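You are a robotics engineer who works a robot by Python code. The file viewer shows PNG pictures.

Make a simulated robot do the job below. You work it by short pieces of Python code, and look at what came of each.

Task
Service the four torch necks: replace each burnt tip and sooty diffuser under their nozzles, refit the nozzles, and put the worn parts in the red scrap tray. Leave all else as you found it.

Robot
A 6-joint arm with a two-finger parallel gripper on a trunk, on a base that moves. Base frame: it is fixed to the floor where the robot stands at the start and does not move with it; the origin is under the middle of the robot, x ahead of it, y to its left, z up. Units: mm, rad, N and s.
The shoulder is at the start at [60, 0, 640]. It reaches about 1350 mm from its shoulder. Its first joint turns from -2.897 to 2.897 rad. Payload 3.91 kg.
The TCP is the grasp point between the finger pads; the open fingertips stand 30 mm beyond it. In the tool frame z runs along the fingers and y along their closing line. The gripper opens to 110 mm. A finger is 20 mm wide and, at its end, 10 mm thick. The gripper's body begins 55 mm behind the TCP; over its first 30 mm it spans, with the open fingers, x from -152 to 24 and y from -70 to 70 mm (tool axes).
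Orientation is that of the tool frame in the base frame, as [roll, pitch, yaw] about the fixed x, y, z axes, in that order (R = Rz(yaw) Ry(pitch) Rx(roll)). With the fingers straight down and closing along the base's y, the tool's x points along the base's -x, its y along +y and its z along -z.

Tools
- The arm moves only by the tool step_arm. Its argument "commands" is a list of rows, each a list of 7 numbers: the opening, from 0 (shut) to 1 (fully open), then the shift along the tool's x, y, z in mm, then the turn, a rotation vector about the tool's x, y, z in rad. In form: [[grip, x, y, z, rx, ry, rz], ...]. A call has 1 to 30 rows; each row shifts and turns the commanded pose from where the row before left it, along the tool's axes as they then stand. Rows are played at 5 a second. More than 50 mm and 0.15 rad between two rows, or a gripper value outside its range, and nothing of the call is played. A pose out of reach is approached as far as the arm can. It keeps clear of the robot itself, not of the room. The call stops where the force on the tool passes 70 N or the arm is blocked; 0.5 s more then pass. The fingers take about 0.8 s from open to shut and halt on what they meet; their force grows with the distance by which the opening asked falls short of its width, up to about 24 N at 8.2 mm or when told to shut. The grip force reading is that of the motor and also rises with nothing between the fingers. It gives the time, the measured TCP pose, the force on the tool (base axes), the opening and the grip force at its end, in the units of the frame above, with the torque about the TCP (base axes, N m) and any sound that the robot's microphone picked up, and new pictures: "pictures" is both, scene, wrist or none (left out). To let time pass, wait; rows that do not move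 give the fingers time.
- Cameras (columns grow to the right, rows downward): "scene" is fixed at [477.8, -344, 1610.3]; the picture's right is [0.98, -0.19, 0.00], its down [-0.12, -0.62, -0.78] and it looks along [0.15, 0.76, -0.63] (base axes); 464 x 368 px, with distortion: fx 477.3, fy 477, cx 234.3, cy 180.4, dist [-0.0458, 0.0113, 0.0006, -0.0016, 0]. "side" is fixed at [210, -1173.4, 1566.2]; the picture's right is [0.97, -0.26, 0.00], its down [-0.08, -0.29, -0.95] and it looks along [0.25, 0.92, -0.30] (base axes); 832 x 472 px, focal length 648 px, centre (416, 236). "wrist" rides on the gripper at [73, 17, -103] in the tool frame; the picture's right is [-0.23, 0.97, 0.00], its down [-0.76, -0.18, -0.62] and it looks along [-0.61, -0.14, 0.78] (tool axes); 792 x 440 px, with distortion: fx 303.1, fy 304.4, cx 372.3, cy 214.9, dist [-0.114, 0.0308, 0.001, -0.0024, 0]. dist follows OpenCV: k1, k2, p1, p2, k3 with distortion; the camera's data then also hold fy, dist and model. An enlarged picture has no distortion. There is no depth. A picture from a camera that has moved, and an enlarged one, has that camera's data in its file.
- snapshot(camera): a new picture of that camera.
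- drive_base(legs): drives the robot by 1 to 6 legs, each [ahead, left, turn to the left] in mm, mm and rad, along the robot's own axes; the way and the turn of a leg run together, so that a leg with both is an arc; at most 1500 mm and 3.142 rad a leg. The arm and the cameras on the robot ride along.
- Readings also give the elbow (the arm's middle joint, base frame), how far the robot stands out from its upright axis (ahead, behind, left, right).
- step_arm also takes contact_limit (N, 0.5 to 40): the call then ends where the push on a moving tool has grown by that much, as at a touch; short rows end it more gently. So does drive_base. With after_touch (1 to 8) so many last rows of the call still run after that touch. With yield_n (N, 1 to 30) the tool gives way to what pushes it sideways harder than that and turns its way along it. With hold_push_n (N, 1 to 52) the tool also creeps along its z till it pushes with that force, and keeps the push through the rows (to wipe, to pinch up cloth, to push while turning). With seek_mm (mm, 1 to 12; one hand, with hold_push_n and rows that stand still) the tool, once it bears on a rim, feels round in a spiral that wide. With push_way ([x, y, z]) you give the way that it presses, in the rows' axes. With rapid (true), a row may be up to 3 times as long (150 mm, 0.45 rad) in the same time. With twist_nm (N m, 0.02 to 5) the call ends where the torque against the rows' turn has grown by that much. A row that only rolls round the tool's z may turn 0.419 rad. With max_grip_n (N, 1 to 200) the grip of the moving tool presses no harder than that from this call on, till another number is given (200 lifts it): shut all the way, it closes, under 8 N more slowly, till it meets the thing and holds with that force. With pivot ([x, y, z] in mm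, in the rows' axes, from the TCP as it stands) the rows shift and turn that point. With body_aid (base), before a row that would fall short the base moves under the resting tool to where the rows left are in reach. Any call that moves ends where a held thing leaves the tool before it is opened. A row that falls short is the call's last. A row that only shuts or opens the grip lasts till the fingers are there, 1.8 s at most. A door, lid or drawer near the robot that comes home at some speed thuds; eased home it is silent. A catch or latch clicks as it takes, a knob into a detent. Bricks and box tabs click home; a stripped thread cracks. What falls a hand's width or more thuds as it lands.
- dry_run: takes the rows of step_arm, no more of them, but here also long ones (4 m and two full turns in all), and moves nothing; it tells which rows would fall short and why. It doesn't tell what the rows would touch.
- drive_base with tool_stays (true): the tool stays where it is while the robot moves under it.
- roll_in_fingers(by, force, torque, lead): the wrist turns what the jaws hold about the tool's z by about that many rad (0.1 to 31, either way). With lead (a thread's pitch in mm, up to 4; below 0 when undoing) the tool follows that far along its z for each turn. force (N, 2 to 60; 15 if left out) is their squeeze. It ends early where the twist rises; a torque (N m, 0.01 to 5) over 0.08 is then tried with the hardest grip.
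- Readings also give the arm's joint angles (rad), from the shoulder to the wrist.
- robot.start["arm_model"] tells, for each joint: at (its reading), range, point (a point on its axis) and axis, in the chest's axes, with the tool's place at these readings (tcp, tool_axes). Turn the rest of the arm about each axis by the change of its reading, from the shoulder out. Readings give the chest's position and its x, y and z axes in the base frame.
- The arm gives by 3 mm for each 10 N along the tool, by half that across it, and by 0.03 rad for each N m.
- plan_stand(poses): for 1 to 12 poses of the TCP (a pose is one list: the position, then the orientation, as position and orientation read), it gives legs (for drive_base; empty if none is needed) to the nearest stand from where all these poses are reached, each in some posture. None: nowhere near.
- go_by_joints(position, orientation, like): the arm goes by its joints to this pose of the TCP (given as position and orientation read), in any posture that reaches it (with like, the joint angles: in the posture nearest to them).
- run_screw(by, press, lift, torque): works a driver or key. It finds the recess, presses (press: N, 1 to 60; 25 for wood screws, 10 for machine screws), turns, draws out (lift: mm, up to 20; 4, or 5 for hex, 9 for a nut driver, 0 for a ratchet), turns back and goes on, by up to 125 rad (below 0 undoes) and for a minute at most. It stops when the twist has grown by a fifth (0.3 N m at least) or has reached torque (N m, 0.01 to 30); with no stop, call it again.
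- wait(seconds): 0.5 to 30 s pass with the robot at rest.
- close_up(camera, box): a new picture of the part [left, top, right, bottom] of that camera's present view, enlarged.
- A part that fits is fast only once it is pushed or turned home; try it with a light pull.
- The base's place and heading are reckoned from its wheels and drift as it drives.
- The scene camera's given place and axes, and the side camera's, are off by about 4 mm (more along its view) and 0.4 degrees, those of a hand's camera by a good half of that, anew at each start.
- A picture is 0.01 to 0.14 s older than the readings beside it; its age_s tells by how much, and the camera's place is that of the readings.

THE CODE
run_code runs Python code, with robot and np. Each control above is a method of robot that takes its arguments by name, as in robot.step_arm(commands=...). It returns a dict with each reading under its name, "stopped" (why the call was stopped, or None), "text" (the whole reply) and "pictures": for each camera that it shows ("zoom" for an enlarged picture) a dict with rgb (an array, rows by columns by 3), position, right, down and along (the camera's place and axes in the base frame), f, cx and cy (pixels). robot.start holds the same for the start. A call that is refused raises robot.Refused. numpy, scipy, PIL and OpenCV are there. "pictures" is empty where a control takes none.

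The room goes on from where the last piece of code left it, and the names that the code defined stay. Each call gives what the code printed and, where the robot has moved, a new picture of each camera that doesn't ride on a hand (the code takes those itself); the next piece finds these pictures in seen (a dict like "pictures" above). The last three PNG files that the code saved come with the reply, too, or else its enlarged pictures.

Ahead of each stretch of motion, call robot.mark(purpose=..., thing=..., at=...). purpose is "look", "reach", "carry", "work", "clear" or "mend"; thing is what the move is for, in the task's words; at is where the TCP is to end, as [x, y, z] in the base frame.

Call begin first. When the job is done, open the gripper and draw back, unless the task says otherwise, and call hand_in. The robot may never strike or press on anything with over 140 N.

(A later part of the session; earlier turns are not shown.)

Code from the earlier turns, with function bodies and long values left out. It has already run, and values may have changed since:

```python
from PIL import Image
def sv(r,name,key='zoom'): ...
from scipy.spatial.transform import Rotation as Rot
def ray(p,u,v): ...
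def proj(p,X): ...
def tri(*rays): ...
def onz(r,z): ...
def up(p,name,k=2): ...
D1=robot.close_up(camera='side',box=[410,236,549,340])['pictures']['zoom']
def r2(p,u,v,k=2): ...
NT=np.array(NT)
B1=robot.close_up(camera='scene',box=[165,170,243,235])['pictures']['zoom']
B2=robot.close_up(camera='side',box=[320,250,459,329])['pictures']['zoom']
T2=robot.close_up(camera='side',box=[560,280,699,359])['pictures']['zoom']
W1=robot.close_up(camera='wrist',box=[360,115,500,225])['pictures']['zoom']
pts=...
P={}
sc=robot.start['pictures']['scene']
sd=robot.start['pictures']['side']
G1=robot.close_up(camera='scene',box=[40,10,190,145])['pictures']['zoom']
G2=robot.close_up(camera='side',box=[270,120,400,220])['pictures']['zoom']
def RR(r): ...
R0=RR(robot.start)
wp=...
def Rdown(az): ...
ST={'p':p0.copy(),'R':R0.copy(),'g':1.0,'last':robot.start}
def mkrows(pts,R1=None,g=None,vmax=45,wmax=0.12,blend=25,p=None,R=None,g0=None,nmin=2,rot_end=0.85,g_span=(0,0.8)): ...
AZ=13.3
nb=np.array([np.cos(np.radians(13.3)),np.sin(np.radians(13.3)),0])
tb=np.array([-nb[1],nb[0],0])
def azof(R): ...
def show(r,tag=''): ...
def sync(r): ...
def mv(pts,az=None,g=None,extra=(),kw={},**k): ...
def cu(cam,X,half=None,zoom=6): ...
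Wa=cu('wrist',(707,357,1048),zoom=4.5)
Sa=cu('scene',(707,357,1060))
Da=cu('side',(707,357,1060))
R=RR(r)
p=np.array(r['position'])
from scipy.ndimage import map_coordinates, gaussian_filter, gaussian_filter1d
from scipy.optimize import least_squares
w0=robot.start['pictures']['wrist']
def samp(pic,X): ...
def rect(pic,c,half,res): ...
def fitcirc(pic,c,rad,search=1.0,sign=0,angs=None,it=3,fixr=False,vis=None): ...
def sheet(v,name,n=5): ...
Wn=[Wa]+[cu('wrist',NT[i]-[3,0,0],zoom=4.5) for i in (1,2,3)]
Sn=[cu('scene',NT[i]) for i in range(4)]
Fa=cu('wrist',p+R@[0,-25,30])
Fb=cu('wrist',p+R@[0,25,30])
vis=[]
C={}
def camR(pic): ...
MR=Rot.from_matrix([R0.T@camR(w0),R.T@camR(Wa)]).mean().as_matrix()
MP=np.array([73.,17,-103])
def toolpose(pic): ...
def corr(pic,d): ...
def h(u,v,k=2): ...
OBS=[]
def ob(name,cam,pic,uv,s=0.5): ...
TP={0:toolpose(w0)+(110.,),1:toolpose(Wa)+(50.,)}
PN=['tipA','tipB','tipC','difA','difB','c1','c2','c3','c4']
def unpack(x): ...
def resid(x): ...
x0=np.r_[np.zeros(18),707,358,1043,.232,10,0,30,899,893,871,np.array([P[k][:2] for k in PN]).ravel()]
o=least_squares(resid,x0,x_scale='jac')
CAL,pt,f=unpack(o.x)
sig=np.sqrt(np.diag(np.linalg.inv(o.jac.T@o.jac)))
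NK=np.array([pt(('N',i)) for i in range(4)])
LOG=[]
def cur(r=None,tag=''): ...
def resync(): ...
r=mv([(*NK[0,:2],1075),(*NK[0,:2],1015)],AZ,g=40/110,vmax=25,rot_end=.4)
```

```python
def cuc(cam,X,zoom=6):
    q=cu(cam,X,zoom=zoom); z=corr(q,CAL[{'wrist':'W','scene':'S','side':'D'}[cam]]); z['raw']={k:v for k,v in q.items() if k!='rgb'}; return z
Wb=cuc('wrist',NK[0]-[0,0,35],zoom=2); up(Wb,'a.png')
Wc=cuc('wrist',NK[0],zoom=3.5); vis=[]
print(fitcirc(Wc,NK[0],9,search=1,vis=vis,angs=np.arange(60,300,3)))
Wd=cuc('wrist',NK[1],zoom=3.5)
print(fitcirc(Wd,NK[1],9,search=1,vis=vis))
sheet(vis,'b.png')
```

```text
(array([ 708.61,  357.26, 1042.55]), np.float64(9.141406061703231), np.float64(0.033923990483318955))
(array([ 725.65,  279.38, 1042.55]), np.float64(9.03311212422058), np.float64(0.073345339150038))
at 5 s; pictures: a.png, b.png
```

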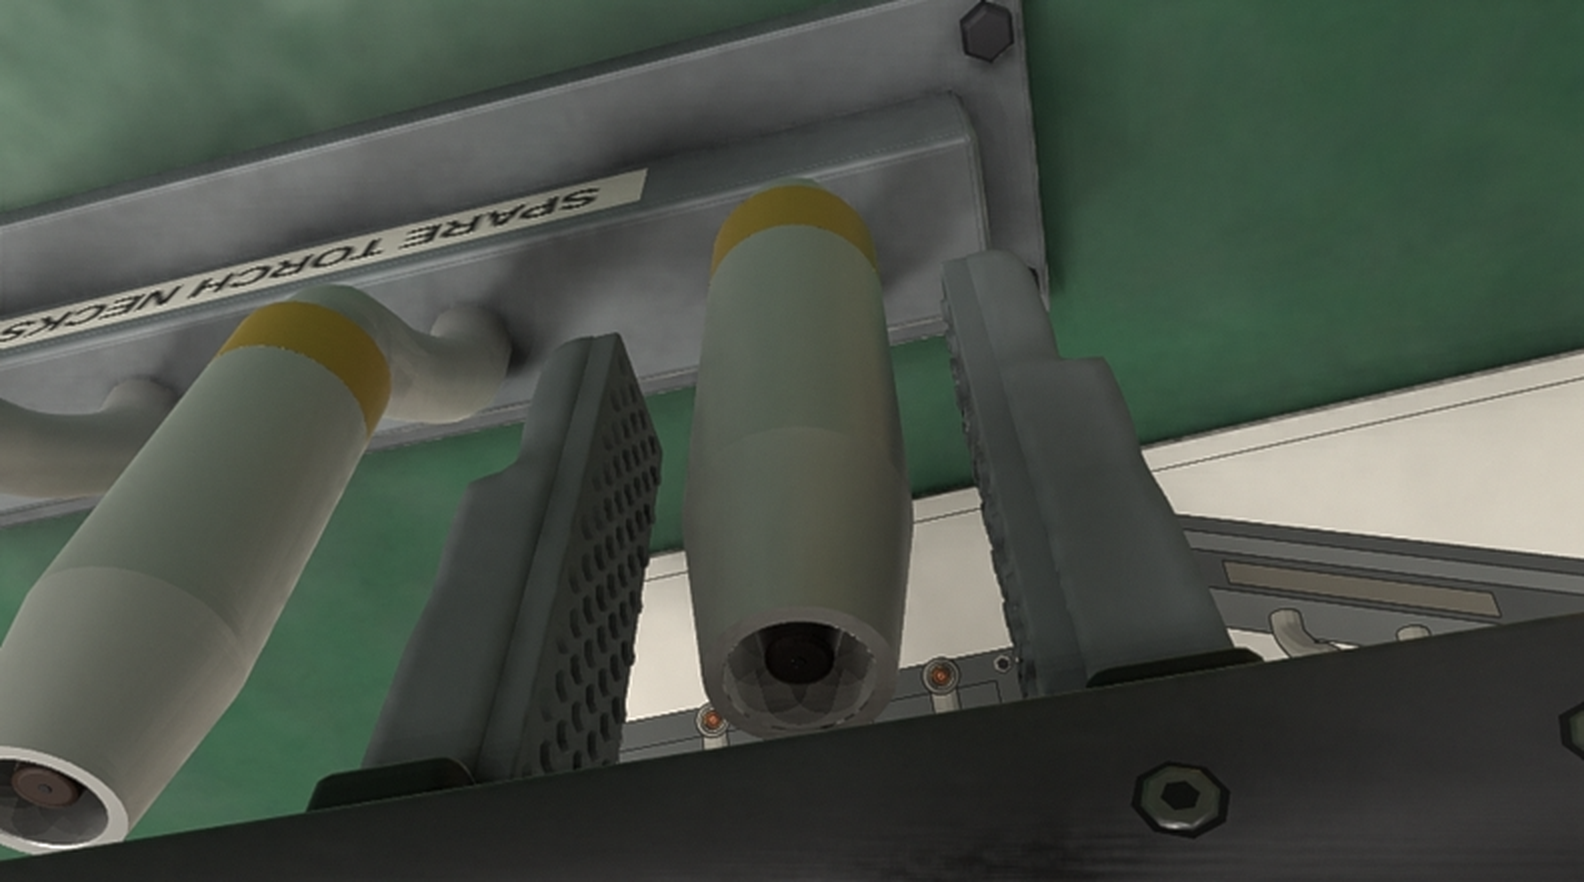

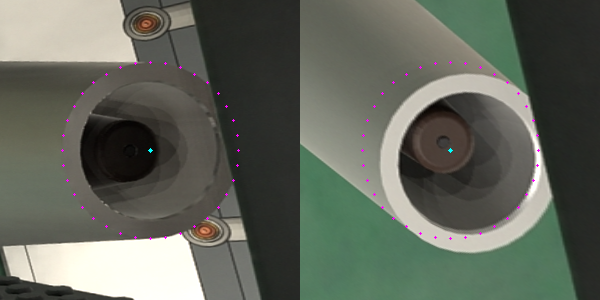

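```python
def grip(g,n=1,**kw):
    r=robot.step_arm(commands=[[g,0,0,0,0,0,0]]*n,**kw); ST['g']=g; ST['last']=r; show(r,'grip'); return r
r=grip(0.0,pictures='wrist'); resync()
robot.mark(purpose='work',thing='nozzle of torch neck 1',at=[707.3,357.2,1030])
r=mv([ST['p']+[0,0,14]],vmax=3,kw=dict(contact_limit=22,pictures='wrist')); cur(r)
Da=cuc('side',NK[0]-[0,0,40]); up(Da,'a.png',1)
```

```text
grip t 5.5 pos [ 708.5  356.  1015. ] az 13.33 tilt(mrad) [-0.38 -2.75] err [ 1.24 -1.15  0.  ] F [-0.7, 0.6, -0.3] T [-0.02, -0.03, 0.0] w 24.9 gf 23.8 stop None
    ['mean force: [-0.3, 0.11, 0.0]', "joints allow a turn about the tool's z of: [2.618, -3.142]"]
   cam-pose [ 707.78  357.23 1015.87] az 13.35 tilt [-1.69 -0.88] dev [0.52 0.08 0.87]
[8] t 7.4 pos [ 708.5  355.9 1029.2] az 13.27 tilt(mrad) [-2.31  1.09] err [ 0.72 -1.33 -0.67] F [-0.3, 0.3, -0.9] T [0.02, 0.03, -0.03] w 24.9 gf 23.8 stop None
    ["joints allow a turn about the tool's z of: [2.618, -3.142]", 'heard: pop']
   cam-pose [ 708.93  355.85 1028.61] az 13.31 tilt [-1.19  0.86] dev [ 1.15 -1.37 -1.26]
at 7 s; pictures: scene, side, a.png
```

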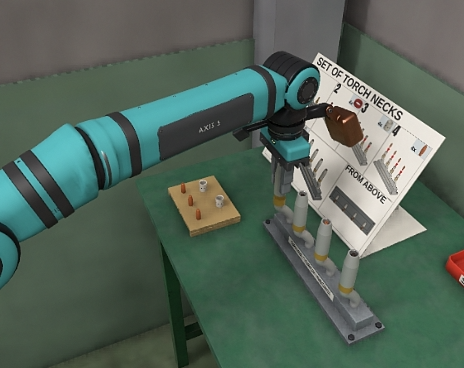

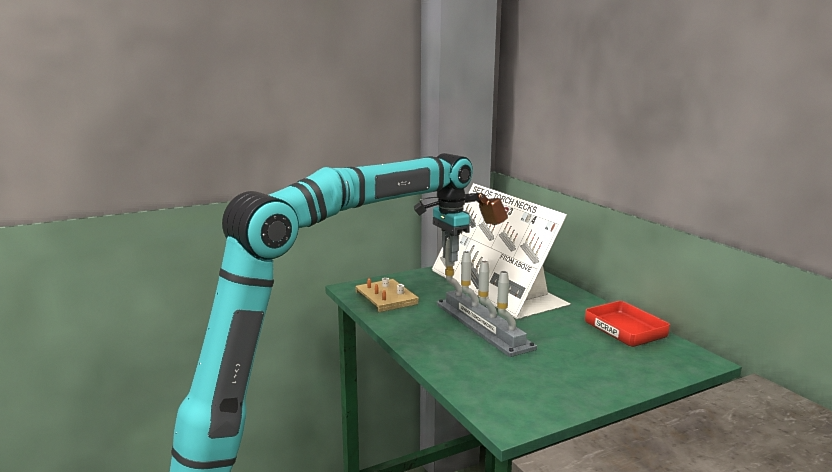

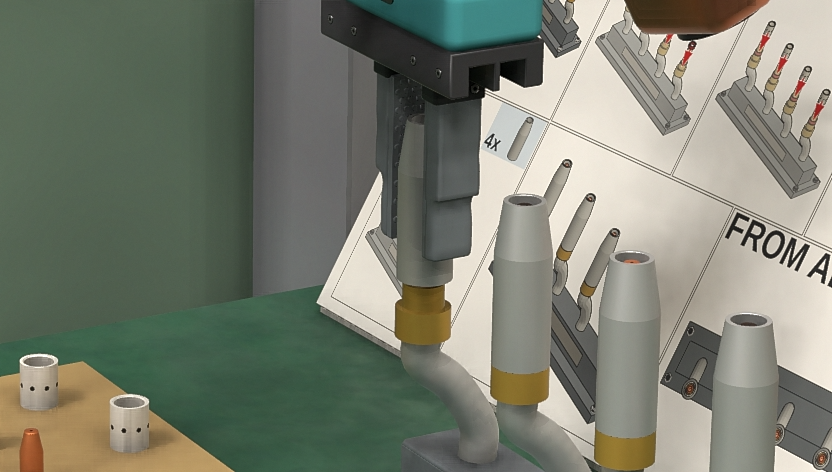

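```python
ST['p']=np.array([707.35,356.9,1028.7]); ST['R']=Rdown(AZ)
from PIL import ImageDraw
def vrect(pic,c,z0,z1,half=20,k=8,gain=1.2,grid=True):
    d=np.array(c[:2])-pic['position'][:2]; d/=np.linalg.norm(d); s=np.array([d[1],-d[0]])
    xs=np.arange(-half,half+1e-6,1/k); zs=np.arange(z1,z0-1e-6,-1/k)
    X=np.zeros((len(zs),len(xs),3)); X[...,0]=c[0]+xs*s[0]; X[...,1]=c[1]+xs*s[1]; X[...,2]=zs[:,None]
    im=Image.fromarray(np.clip(samp(pic,X)*gain,0,255).astype(np.uint8)); dr=ImageDraw.Draw(im)
    if grid:
        for z in range(int(np.ceil(z0)),int(z1)+1):
            y=(z1-z)*k; dr.line([0,y,14 if z%5==0 else 6,y],fill=(255,255,0)); dr.line([im.width-(14 if z%5==0 else 6),y,im.width,y],fill=(255,255,0))
            if z%10==0: dr.text((16,y-5),str(z),fill=(255,0,255))
        for y in range(0,im.height,12): dr.line([half*k,y,half*k,y+2],fill=(0,255,255))
    return np.array(im)
Sb=cuc('scene',NK[0]-[0,0,55])
sheet([vrect(Da,NK[0],940,1050),vrect(Da,NK[1],940,1050),vrect(Sb,NK[0],940,1050),vrect(Sb,NK[1],940,1050)],'a.png')
scc=corr(sc,CAL['S']); sdc=corr(sd,CAL['D'])
for q in [(137.5,180),(221,366)]: X=onz(ray(scc,*q),849.7); print(X,X@nb,X@tb)
for q in [(326,286),(503,447)]: X=onz(ray(sdc,*q),849.7); print(X,X@nb,X@tb)
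T2c=corr(T2,CAL['D'])
for q in [(310,355),(720,252),(1312,530),(875,655)]:
    X=onz(r2(T2c,*q),884.7); print('tray top',X,X@nb,X@tb)
for q in [(600,272),(1320,622)]:
    X=onz(r2(T2c,*q),849.7); print('wall',X,X@nb)
print(NK@nb,NK@tb)
```

```text
[413.73 620.64 849.7 ] 545.4082201301721 508.81402597999437
[536.39  80.61 849.7 ] 540.5512163402984 -44.94816283451089
[409.44 621.53 849.7 ] 541.4397620915148 510.66660252701087
[ 621.11 -240.95  849.7 ] 549.0185294717307 -377.3711408733735
tray top [1028.1   202.71  884.7 ] 1047.1631548853659 -39.23815351477505
tray top [1144.75  230.67  884.7 ] 1167.1130860602384 -38.868730650859284
tray top [1183.87   71.49  884.7 ] 1168.5682961184139 -202.77347101119798
tray top [1064.31   42.92  884.7 ] 1045.6322581017018 -203.07799364757267
wall [1159.09  299.2   849.7 ] 1196.8298152518673
wall [1207.64   95.62  849.7 ] 1197.2453235276096
[770.45 770.55 770.65 770.75] [184.87 104.87  24.87 -55.13]
at 7 s; pictures: a.png
```

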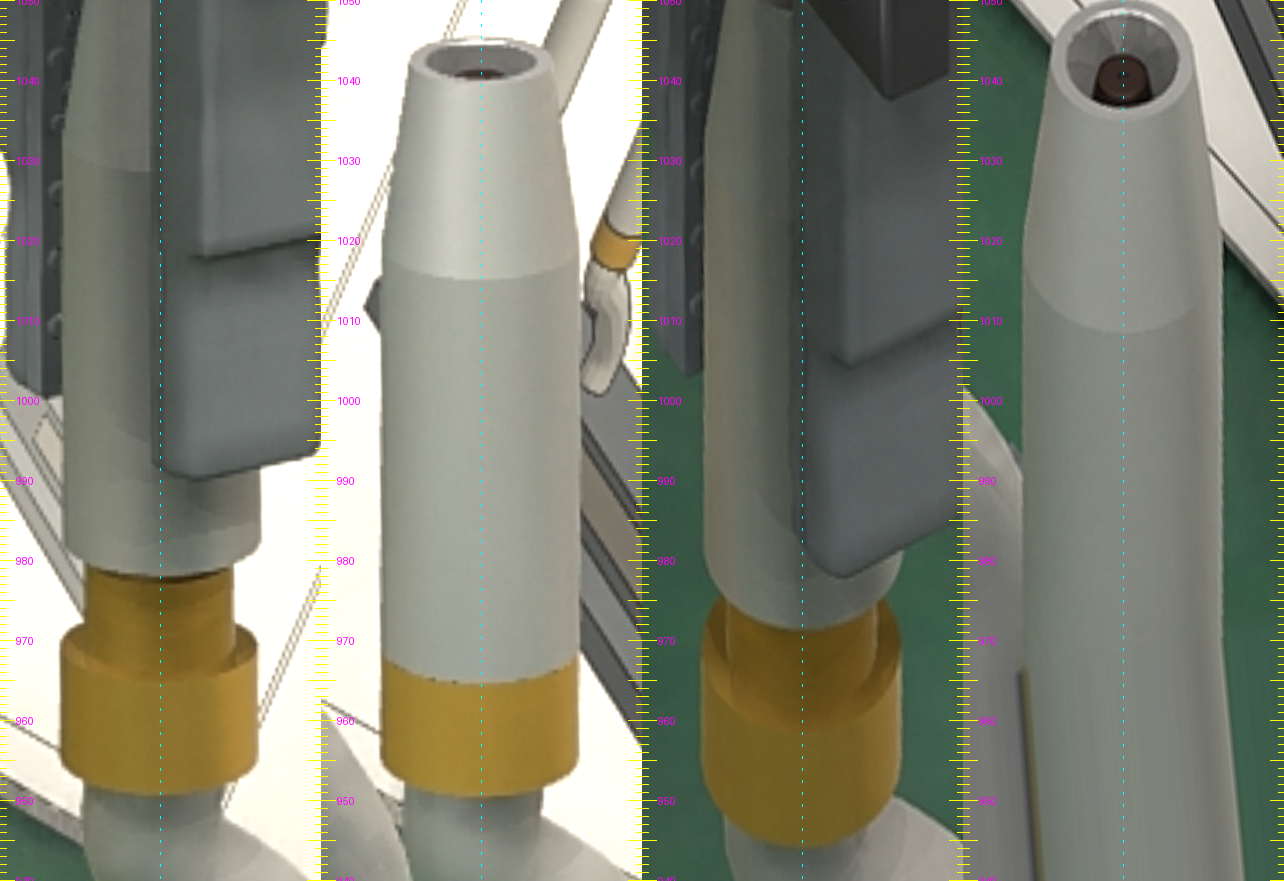

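```python
def nt(n,t,z): return n*nb+t*tb+np.array([0,0,z])
def plan(pts,az=None,g=None,v=45,acc=16,blend=25,rot=(0,.85),gs=(0,.8),wmax=.13,tilt=None):
    p,R,g0=ST['p'],ST['R'],ST['g']; g=g0 if g is None else g
    R1=R if az is None else Rdown(az)
    W=[p]+[np.array(q,float) for q in pts]; m=len(pts)
    vs=list(v) if hasattr(v,'__len__') else [v]*m; bs=list(blend) if hasattr(blend,'__len__') else [blend]*(m-1)
    path=[W[0]];vl=[vs[0]]
    def line(b,vv):
        a=path[-1]; k=max(2,int(np.linalg.norm(b-a)/.5)+1)
        for t in np.linspace(0,1,k)[1:]: path.append(a+(b-a)*t); vl.append(vv)
    for i in range(1,m):
        a,b,c=W[i-1],W[i],W[i+1]; la,lc=np.linalg.norm(b-a),np.linalg.norm(c-b)
        r_=min(bs[i-1],la*(1 if i==1 else .5),lc*(1 if i==m-1 else .5))
        s=b+(a-b)/max(la,1e-9)*r_; e=b+(c-b)/max(lc,1e-9)*r_; line(s,vs[i-1])
        th=np.arccos(np.clip((b-a)@(c-b)/max(la*lc,1e-9),-1,1))
        vc=np.sqrt(acc*1.3*max(r_,.5)/max(np.tan(th/2),1e-3))
        for t in np.linspace(0,1,max(4,int(4*r_)))[1:]: path.append((1-t)**2*s+2*t*(1-t)*b+t*t*e); vl.append(min(vc,max(vs[i-1],vs[i])))
    line(W[-1],vs[-1]); path=np.array(path); vl=np.array(vl,float)
    ds=np.linalg.norm(np.diff(path,axis=0),axis=1)+1e-7; L=np.r_[0,np.cumsum(ds)]; u=L/L[-1]
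    rv=Rot.from_matrix(R.T@R1).as_rotvec(); ang=np.linalg.norm(rv)
    if ang>1e-3:
        k=(u>=rot[0])&(u<=rot[1]); vl[k]=np.minimum(vl[k],wmax/ang*(rot[1]-rot[0])*L[-1])
    vl[0]=min(vl[0],2);vl[-1]=min(vl[-1],1)
    for i in range(1,len(vl)): vl[i]=min(vl[i],np.sqrt(vl[i-1]**2+2*acc*ds[i-1]))
    for i in range(len(vl)-2,-1,-1): vl[i]=min(vl[i],np.sqrt(vl[i+1]**2+2*acc*.8*ds[i]))
    T=np.r_[0,np.cumsum(ds/((vl[1:]+vl[:-1])/2))]; n=max(1,int(np.ceil(T[-1])))
    rows=[];pc,Rc=p,R
    for t in np.linspace(0,T[-1],n+1)[1:]:
        si=np.interp(t,T,u); q=np.array([np.interp(t,T,path[:,k]) for k in range(3)])
        Rn=R@Rot.from_rotvec(rv*np.clip((si-rot[0])/(rot[1]-rot[0]),0,1)).as_matrix()
        gi=g0+(g-g0)*np.clip((si-gs[0])/(gs[1]-gs[0]),0,1)
        rows.append([float(np.clip(gi,0,1))]+list(map(float,Rc.T@(q-pc)))+list(map(float,Rot.from_matrix(Rc.T@Rn).as_rotvec()))); pc,Rc=q,Rn
    return rows,pc,Rc
HIST=[]
def note(r):
    w=r['pictures'].get('wrist') or robot.snapshot(camera='wrist')['pictures']['wrist']
    tp,tR=toolpose(w); Rr=RR(r); pr=np.array(r['position'])
    HIST.append(dict(cmd=ST['p'].copy(),Rc=ST['R'].copy(),rd=pr,Rr=Rr,cam=tp,Rcam=tR,q=r['joint angles']))
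    print('   cmd',ST['p'],'cam-dev',tp-ST['p'],'az %.2f'%azof(tR),'tilt',tR[:2,2]*1000)
def mv(pts,az=None,g=None,pre=(),extra=(),kw={},**k):
    rows,p,R=plan(pts,az,g,**k); rows=[list(e) for e in pre]+rows+[list(e) for e in extra]
    assert len(rows)<=30,len(rows)
    r=robot.step_arm(commands=rows,**kw)
    ST['p'],ST['R'],ST['g'],ST['last']=p,R,rows[-1][0],r
    show(r,'[%d]'%len(rows)); note(r); return r
def show(r,tag=''):
    R=RR(r); p=np.array(r['position'])
    print(tag,'t',r['t'],'pos',p,'az %.2f'%azof(R),'tilt',R[:2,2]*1000,'err',p-ST['p'],'F',r['ft_force'],'T',r['wrist_torque'],'w',r['gripper_width'],'gf',r['grip_force'],'stop',r['stopped'])
    ex=[l for l in r['text'].split('\n') if not l.startswith(('t:','position','orientation','ft_force','wrist_torque','gripper_width','grip_force','joint angles','elbow','robot x','stands out','chest','joints allow'))]
    if ex: print('   ',ex)
PARK=nt(592,150,896)
robot.mark(purpose='carry',thing='nozzle of torch neck 1',at=list(map(float,PARK)))
a=ST['p']
r=mv([(a[0],a[1],1120),nt(690,170,1120),nt(592,150,1030),nt(592,150,903)],v=[22,45,45,40],blend=[22,50,50])
Wp=cuc('wrist',ST['p']+[0,0,-20],zoom=2.5); up(Wp,'a.png',1)
Sp=cuc('scene',NK[0]-[0,0,40]); Dp=cuc('side',NK[0]-[0,0,40]); up(Sp,'b.png'); 
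Dq=cuc('side',ST['p']-[0,0,30])
sheet([vrect(Dp,NK[0],945,1050),vrect(Sp,NK[0],945,1050),vrect(Dq,ST['p'],835,940)],'c.png')
```

```text
[15] t 11.0 pos [540.8 279.3 902.3] az 13.27 tilt [-0.37  1.55] err [-0.81 -2.87 -0.7 ] F [-0.1, 0.5, -1.2] T [-0.02, 0.02, -0.01] w 24.9 gf 24.0 stop None
   cmd [541.61 282.17 903.  ] cam-dev [ 0.02 -3.18 -0.06] az 13.32 tilt [-2.11  0.05]
at 11 s; pictures: scene, side, a.png, b.png, c.png
```

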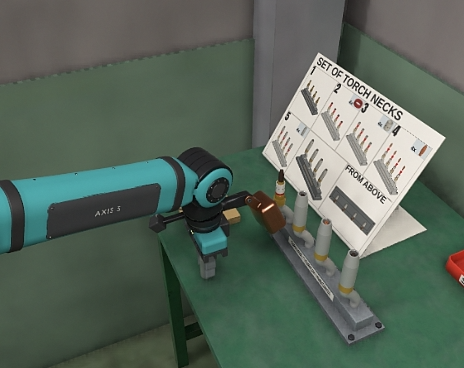

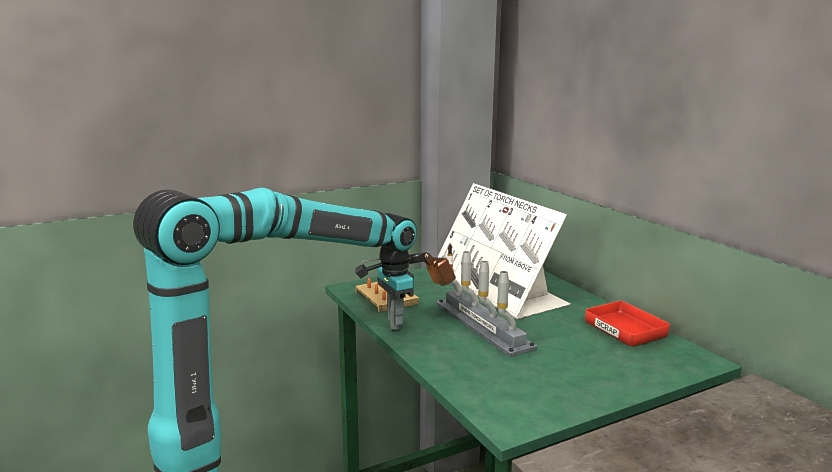

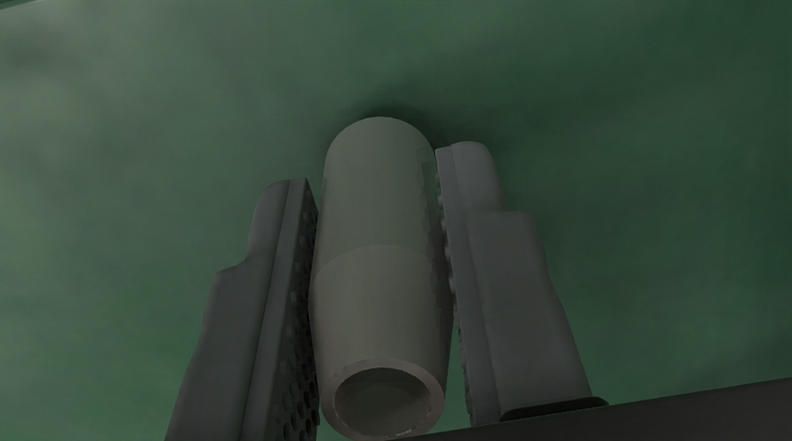

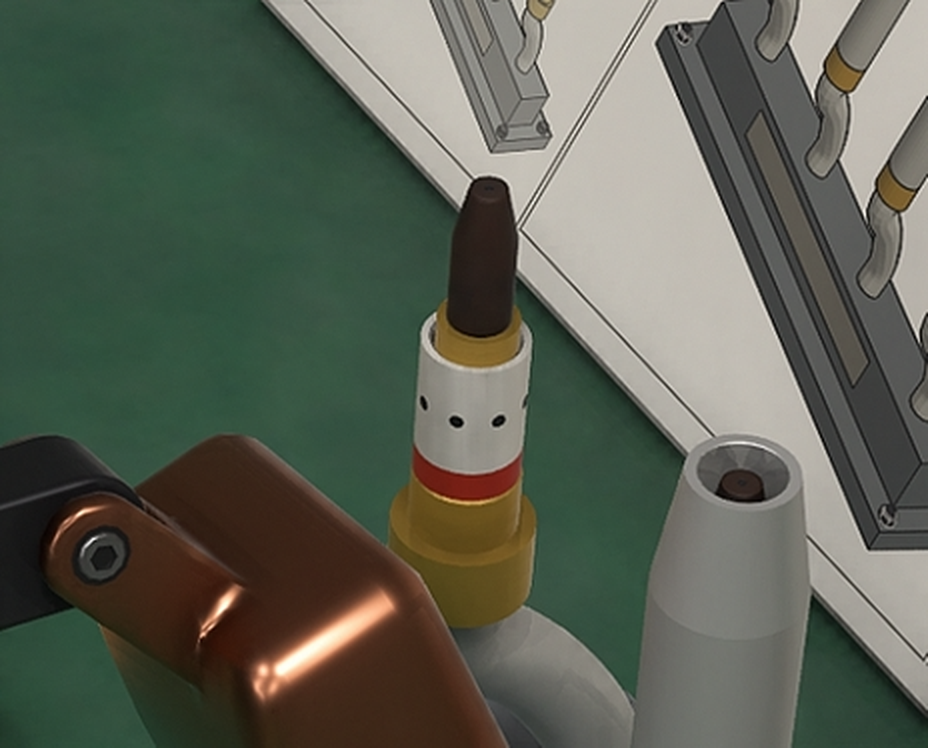

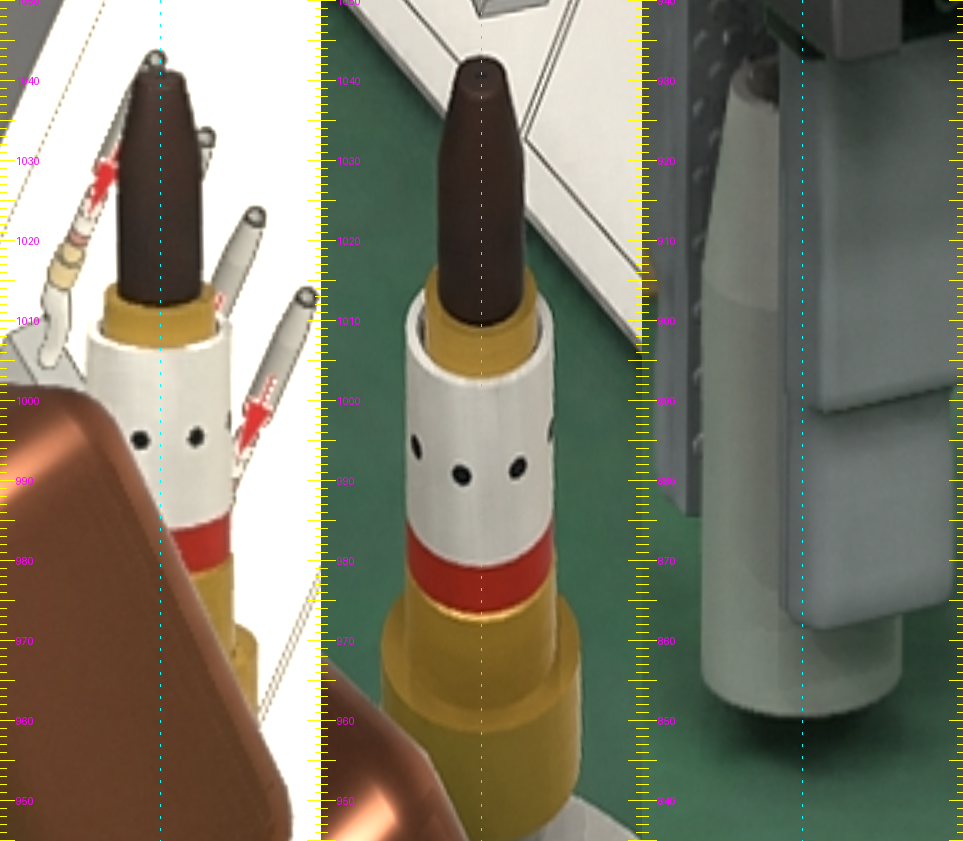

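```python
def down(dist,step,lim,**kw):
    n=int(np.ceil(dist/step)); g=ST['g']
    r=robot.step_arm(commands=[[g,0,0,dist/n,0,0,0]]*n,contact_limit=lim,**kw); ST['last']=r
    ST['p']=ST['p']+ST['R'][:,2]*dist; show(r,'down'); note(r); return r
r=down(10,2,3)
Dq=cuc('side',np.r_[ST['p'][:2],870]); Sq=cuc('scene',np.r_[ST['p'][:2],870])
sheet([vrect(Dq,ST['p'],835,940),vrect(Sq,ST['p'],835,940)],'c.png')
```

```text
down t 12.8 pos [542.  280.3 895. ] az 13.27 tilt [-1.81 -1.04] err [ 0.39 -1.87  2.  ] F [0.0, -0.4, -1.1] T [0.02, 0.01, 0.0] w 24.9 gf 24.2 stop stopped in row 5: the force on the tool changed by as much as was asked; the commanded pose now lies on the row's line, as far along as the tool got
    ["stopped in row 5: the force on the tool changed by as much as was asked; the commanded pose now lies on the row's line, as far along as the tool got"]
   cmd [541.61 282.17 893.  ] cam-dev [ 0.68 -1.47  2.09] az 13.28 tilt [-1.53 -0.3 ]
at 13 s; pictures: scene, side, c.png
```

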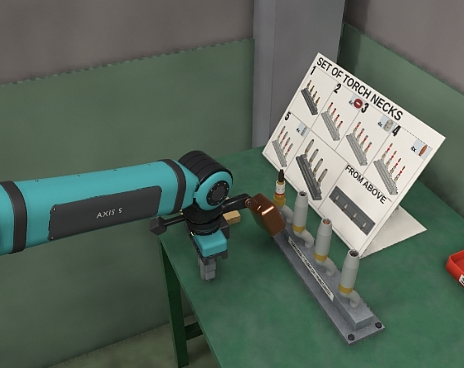

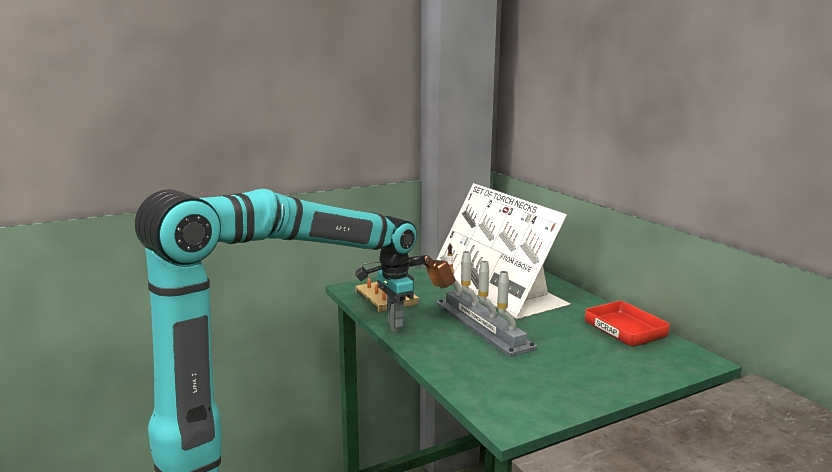

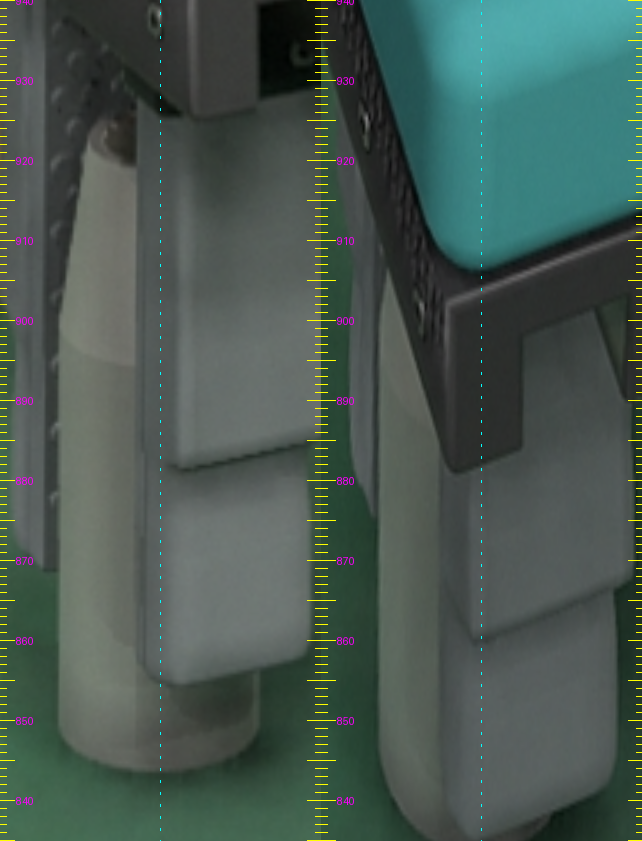

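```python
ST['p']=np.array([541.6,281.5,895.9]); PK={0:ST['p'].copy()}
robot.mark(purpose='clear',thing='nozzle of torch neck 1',at=[541.6,281.5,970])
r=grip(40/110)
robot.mark(purpose='reach',thing='burnt tip of torch neck 1',at=[707.3,357.2,1046.5])
a=ST['p']
r=mv([(a[0],a[1],1075),nt(700,170,1105),(*NK[0,:2],1095),(*NK[0,:2],1078)],g=26/110,gs=(.35,.9),v=[40,45,40,20],blend=[70,40,15])
Wt=cuc('wrist',NK[0]-[0,0,20],zoom=4); up(Wt,'a.png')
St=cuc('scene',NK[0]); Dt=cuc('side',NK[0]); 
Sq=cuc('scene',np.r_[PK[0][:2],890]); Dq=cuc('side',np.r_[PK[0][:2],890])
sheet([vrect(Dt,NK[0],965,1070),vrect(St,NK[0],965,1070),vrect(Dq,PK[0],835,940),vrect(Sq,PK[0],835,940)],'c.png')
```

```text
grip t 13.4 pos [542.5 281.5 895.2] az 13.27 tilt [-1.81 -1.04] err [ 0.9  0.  -0.7] F [-0.9, 0.0, -0.9] T [0.0, -0.04, 0.01] w 39.5 gf 0.1 stop None
    ['mean force: [-0.14, -0.47, 0.02]']
[12] t 16.2 pos [ 707.9  355.3 1077.3] az 13.38 tilt [-0.14 -3.73] err [ 0.64 -1.85 -0.7 ] F [-0.3, -0.1, 0.6] T [0.0, 0.02, 0.01] w 26.2 gf 0.1 stop None
   cmd [ 707.26  357.15 1078.  ] cam-dev [ 0.81 -1.8  -0.32] az 13.22 tilt [ 1.1  -0.95]
at 16 s; pictures: scene, side, a.png, c.png
```

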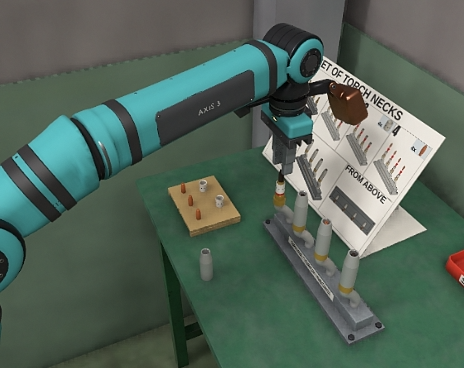

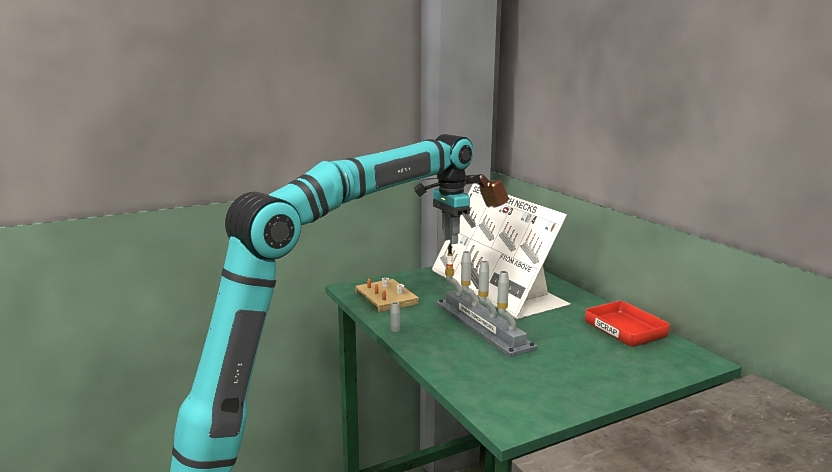

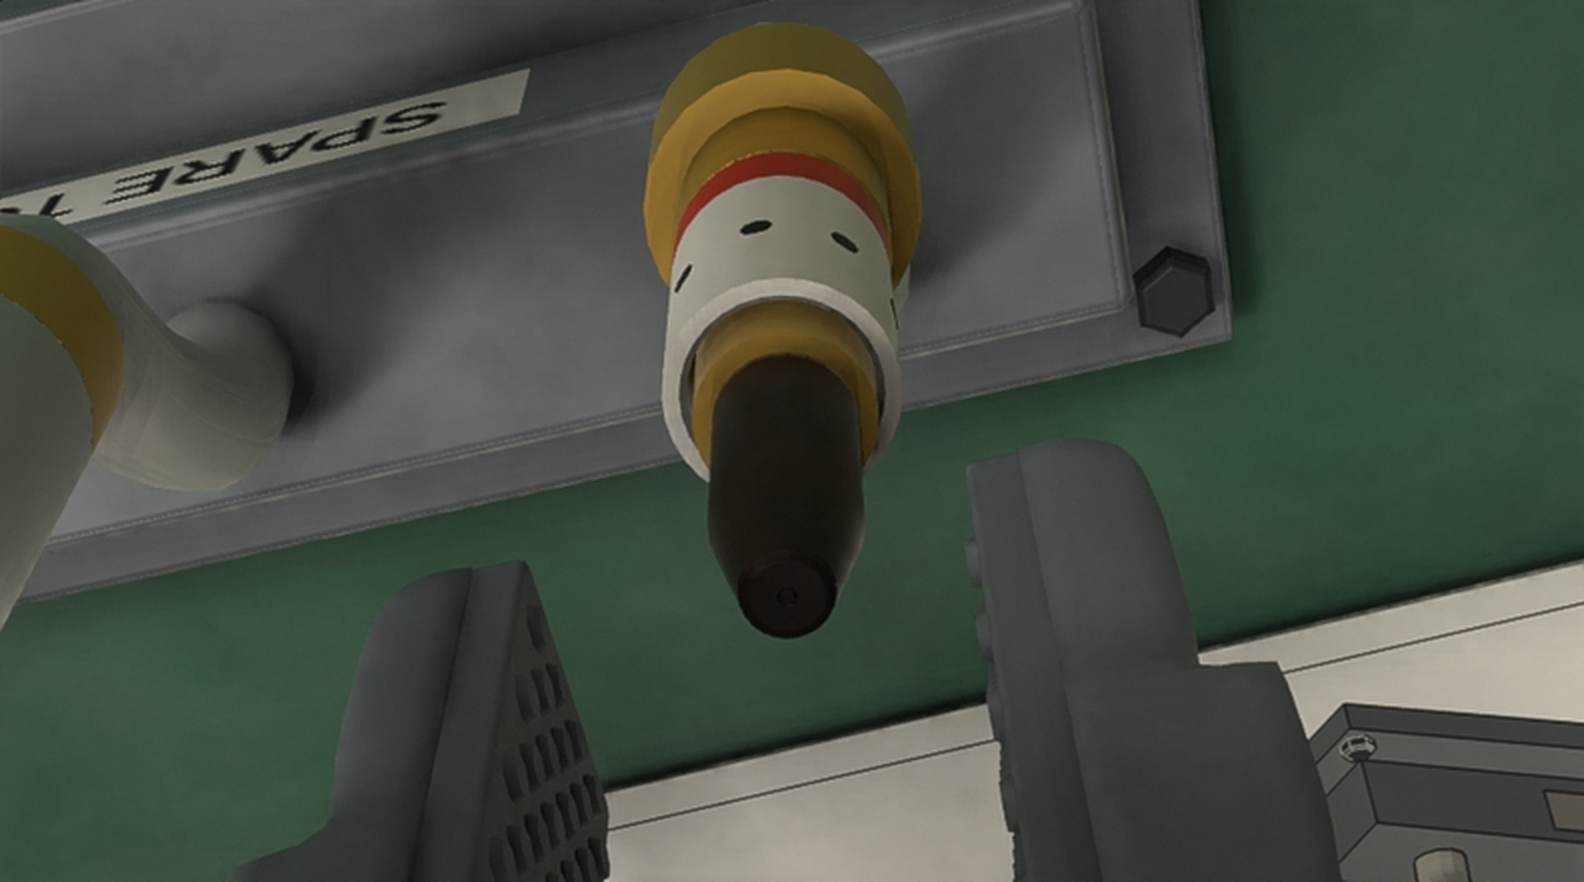

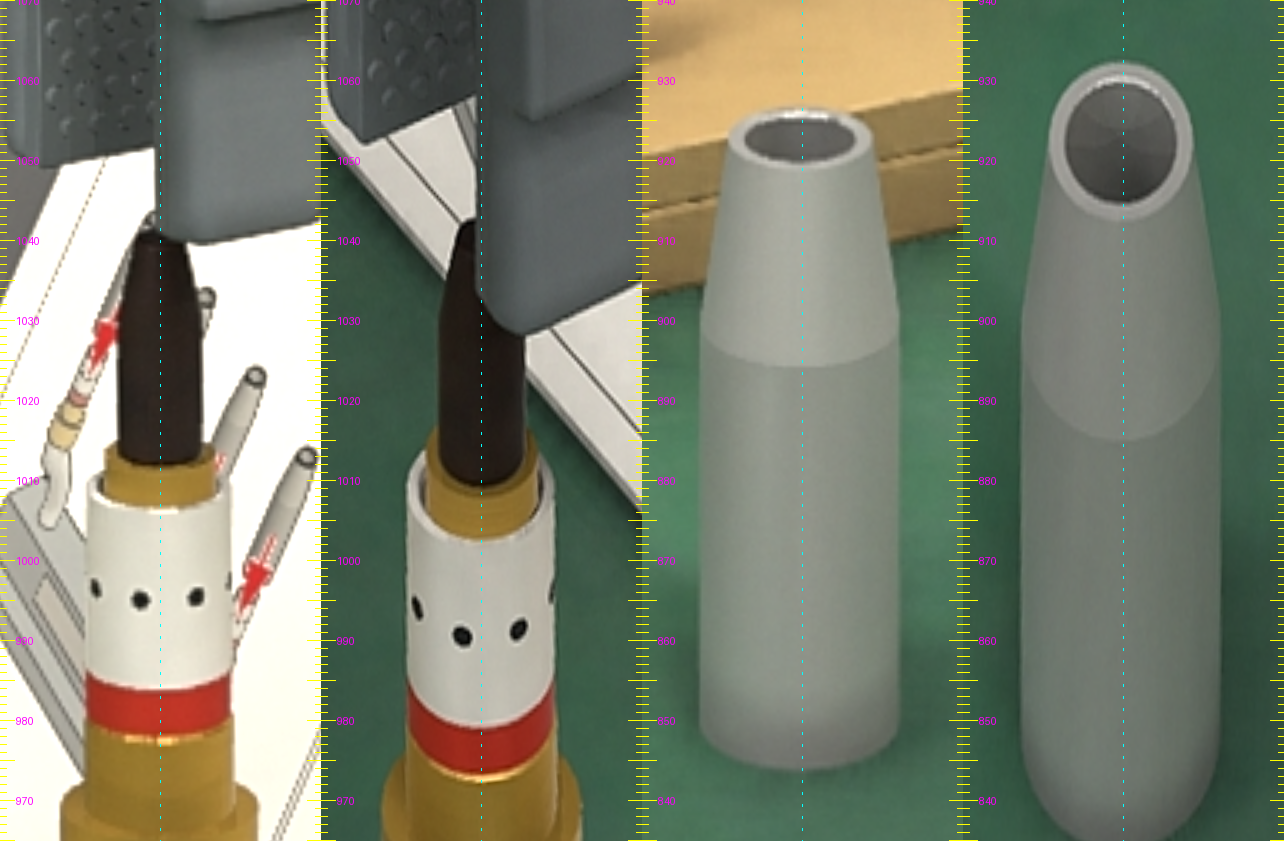

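```python
def wpic(z,p,R):
    q={k:v for k,v in z.items() if k!='raw'}; M=R@MR; q['position']=p+R@MP; q['right'],q['down'],q['along']=M.T
    return corr(q,CAL['W'])
def wzoom(X,p=None,R=None,zoom=4.5):
    p=ST['p'] if p is None else p; R=ST['R'] if R is None else R
    base=wpic(w0,p,R); u,v=proj(base,X)[0]; hw,hh=792/zoom/2,440/zoom/2
    u=np.clip(u,hw,792-hw-1);v=np.clip(v,hh,440-hh-1)
    z=robot.close_up(camera='wrist',box=[int(round(u-hw)),int(round(v-hh)),int(round(u+hw)),int(round(v+hh))])['pictures']['zoom']
    return wpic(z,p,R)
def coarse(pic,c,rad,rng=3.5,angs=None):
    A=np.radians(np.arange(0,360,10) if angs is None else angs); half=rad+rng+1.5; res=.1
    I=rect(pic,np.array(c,float),half,res); I=np.log(I+12)
    gx=gaussian_filter(I,(2,2,0),order=(0,1,0)); gy=-gaussian_filter(I,(2,2,0),order=(1,0,0))
    g=np.arange(-rng,rng+.01,.2); dx,dy=np.meshgrid(g,g); S=np.zeros_like(dx)
    for a in A:
        j=np.round((half+dx+rad*np.cos(a))/res).astype(int); i=np.round((half-dy-rad*np.sin(a))/res).astype(int)
        S+=np.sqrt(np.linalg.norm(gx[i,j]*np.cos(a)+gy[i,j]*np.sin(a),axis=-1))
    k=np.unravel_index(S.argmax(),S.shape); return np.array(c,float)+[dx[k],dy[k],0]
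def locate(marks,name='b.png',upd=True,sr=1.5):
    p,R=ST['p'].copy(),ST['R'].copy(); obs=[];vis=[]
    for X,rad,angs in marks:
        z=wzoom(X); c=coarse(z,X,rad,angs=angs); c,rr,res=fitcirc(z,c,rad,search=.5,angs=angs,vis=vis); obs.append((z,proj(z,c)[0],X)); print('  mark',c-X,'r %.2f res %.3f'%(rr,res))
    def f(x):
        Rn=Rot.from_rotvec(x[3:]/1000).as_matrix()@R
        return np.r_[np.concatenate([(proj(wpic(z,p+x[:3],Rn),X)[0]-uv)/.6 for z,uv,X in obs]),x[3:]/sr,x[:3]/3]
    o=least_squares(f,np.zeros(6)); sg=np.sqrt(np.diag(np.linalg.inv(o.jac.T@o.jac)))
    print('  pose offset',o.x,'sig',sg,'cost %.1f'%(2*o.cost))
    sheet(vis,name)
    if upd: ST['p']=p+o.x[:3]
    return o.x
rim=lambda i:(NK[i],9.,None)
x=locate([rim(1),rim(2),rim(3)],upd=False)
Wt2=wzoom(NK[0]-[0,0,20],ST['p']+x[:3],Rot.from_rotvec(x[3:]/1000).as_matrix()@ST['R'])
vis=[]
print('collar',fitcirc(Wt2,np.r_[NK[0,:2],969],12.5,search=.6,angs=np.arange(90,270,3),vis=vis))
print('dif',fitcirc(Wt2,np.r_[NK[0,:2],1009.2],9.1,search=.6,angs=np.arange(60,300,3),vis=vis))
print('tip',fitcirc(Wt2,coarse(Wt2,np.r_[NK[0,:2],1040.6],.65,rng=1.5),.65,search=.3,vis=vis))
sheet(vis,'a.png')
```

```text
mark [ 0.57 -0.12  0.  ] r 9.08 res 0.019
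  mark [ 0.74 -0.73  0.  ] r 9.07 res 0.031
  mark [ 0.89 -1.19  0.  ] r 9.06 res 0.026
  pose offset [ 0.14 -0.41 -1.01 -0.15 -0.04 -0.4 ] sig [0.28 0.18 0.4  1.24 1.49 0.86] cost 0.6
collar (array([707.32, 357.47, 969.  ]), np.float64(12.464650772690597), np.float64(0.02940257173520748))
dif (array([ 706.99,  357.2 , 1009.2 ]), np.float64(9.2136109466227), np.float64(0.01845895434644633))
tip (array([ 707.11,  357.36, 1040.6 ]), np.float64(0.6604807579175775), np.float64(0.029138617695980695))
at 16 s; pictures: b.png, a.png
```

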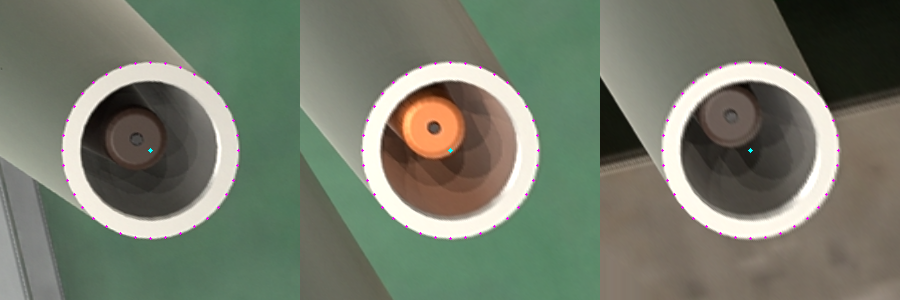

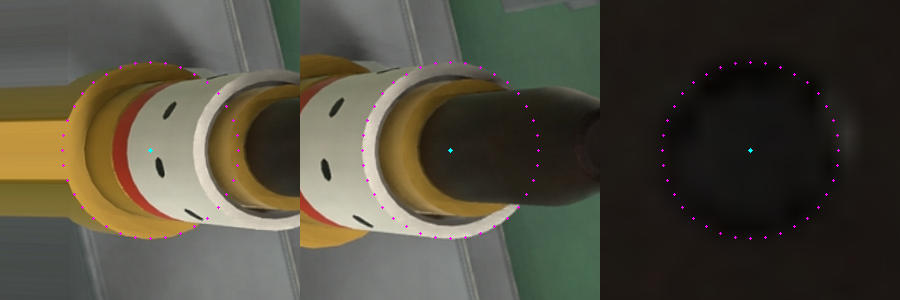

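```python
ST['p']=ST['p']+x[:3]
r=mv([(707.15,357.3,1046.5)],v=20,g=20/110)
robot.mark(purpose='work',thing='burnt tip of torch neck 1',at=[707.2,357.3,1050])
r=robot.roll_in_fingers(by=-9.4,force=24,torque=0.3,lead=-1.25); print(r['text'])
St=cuc('scene',NK[0]); Dt=cuc('side',NK[0]); 
sheet([vrect(Dt,NK[0],965,1070),vrect(St,NK[0],965,1070)],'c.png')
Wt=cuc('wrist',NK[0]-[0,0,20],zoom=4); up(Wt,'a.png',1)
```

```text
[3] t 17.2 pos [ 707.9  356.  1046.1] az 13.21 tilt [-2.02  4.24] err [ 0.75 -1.3  -0.4 ] F [-0.3, -0.4, 1.4] T [-0.01, 0.01, 0.0] w 20.0 gf 0.1 stop None
   cmd [ 707.15  357.3  1046.5 ] cam-dev [ 1.85 -0.11 -0.71] az 13.19 tilt [-1.47  5.75]
t: 37.6
position: [707.0, 355.6, 1051.4]
orientation: [-3.137, 0.003, -0.123]
ft_force: [1.3, -0.6, 0.5]
wrist_torque: [0.03, -0.03, -0.01]
gripper_width: 9.3
grip_force: 24.7
joint angles: [-0.503, 0.243, 0.0, 1.312, 0.005, 1.585, -2.517]
elbow: [227.2, 89.1, 1202.0]
robot x, y, heading: [1.6, -2.5, -0.006]
stands out: [805.0, 305.0, 426.0, 305.0]
chest position: [62.4, 1.0, 638.4]
chest axes: [[1.0, 0.0, -0.0039], [0.0, 1.0, -0.0016], [0.0039, 0.0016, 1.0]]
fingers rolled: -5.934
strokes: 3
stopped: it has come off its thread and is still held
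at 38 s; pictures: scene, side, c.png, a.png
```

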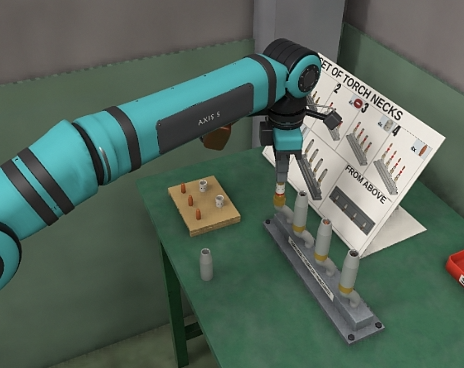

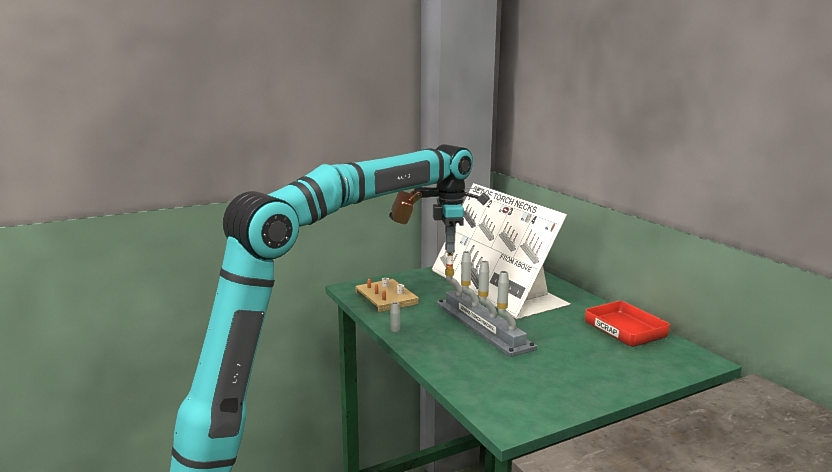

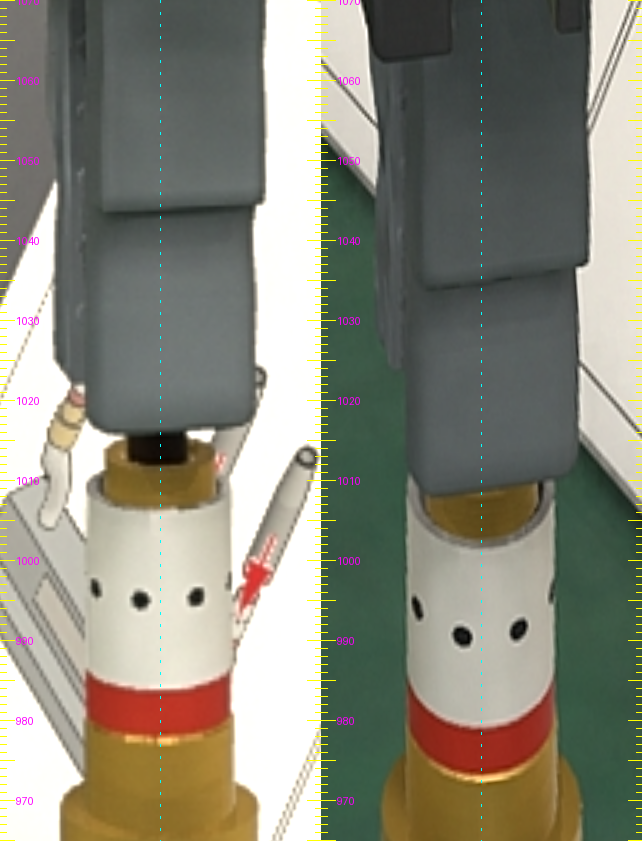

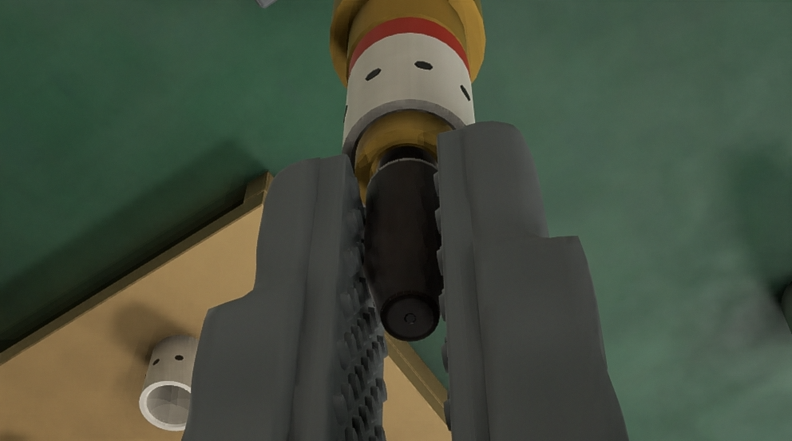

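```python
def armpts(tcp,base):
    S=np.array([base[0]+60,base[1],639.]); Wr=np.array(tcp,float)+[0,0,205]
    hv=Wr[:2]-S[:2]; hh=np.linalg.norm(hv); hv/=hh; dz=Wr[2]-S[2]; d=np.hypot(hh,dz)
    if d>1144: return None
    a=np.arccos((595**2+d*d-549.5**2)/(2*595*d))+np.arctan2(dz,hh)
    return S,S+np.r_[hv*595*np.cos(a),595*np.sin(a)],Wr
def segd(a,b,X):
    t=np.clip((X-a)@(b-a)/((b-a)@(b-a)),0,1); return np.linalg.norm(a+t*(b-a)-X)
for base in [(0,0),(120,0),(180,0),(180,-60),(160,-100)]:
    out=[]
    for tcp in [nt(1090,-85,900),nt(1110,-160,900),nt(592,150,896),nt(630,394,905),nt(770,185,1015)]:
        A=armpts(tcp,base)
        if A is None: out.append(None); continue
        dn=min(segd(A[1],A[2],NK[i]-[0,0,z]) for i in range(4) for z in range(0,100,10))
        de=min(segd(A[0],A[1],nt(543,t,z)) for t in range(-400,500,10) for z in (820,850))
        out.append((round(dn),round(de)))
    print(base,out)
print(armpts([707,356,1051],(0,0)))
```

```text
(0, 0) [(8, 75), None, (191, 476), (261, 425), (177, 396)]
(120, 0) [(66, 160), (79, 138), (191, 386), (259, 342), (177, 335)]
(180, 0) [(89, 155), (102, 139), (191, 337), (256, 294), (177, 296)]
(180, -60) [(91, 158), (115, 143), (191, 341), (254, 295), (177, 297)]
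(160, -100) [(88, 160), (118, 145), (191, 360), (254, 311), (177, 310)]
(array([ 60.,   0., 639.]), array([ 227.87,   92.37, 1202.31]), array([ 707.,  356., 1256.]))
at 38 s; pictures: none, as the robot has not moved
```

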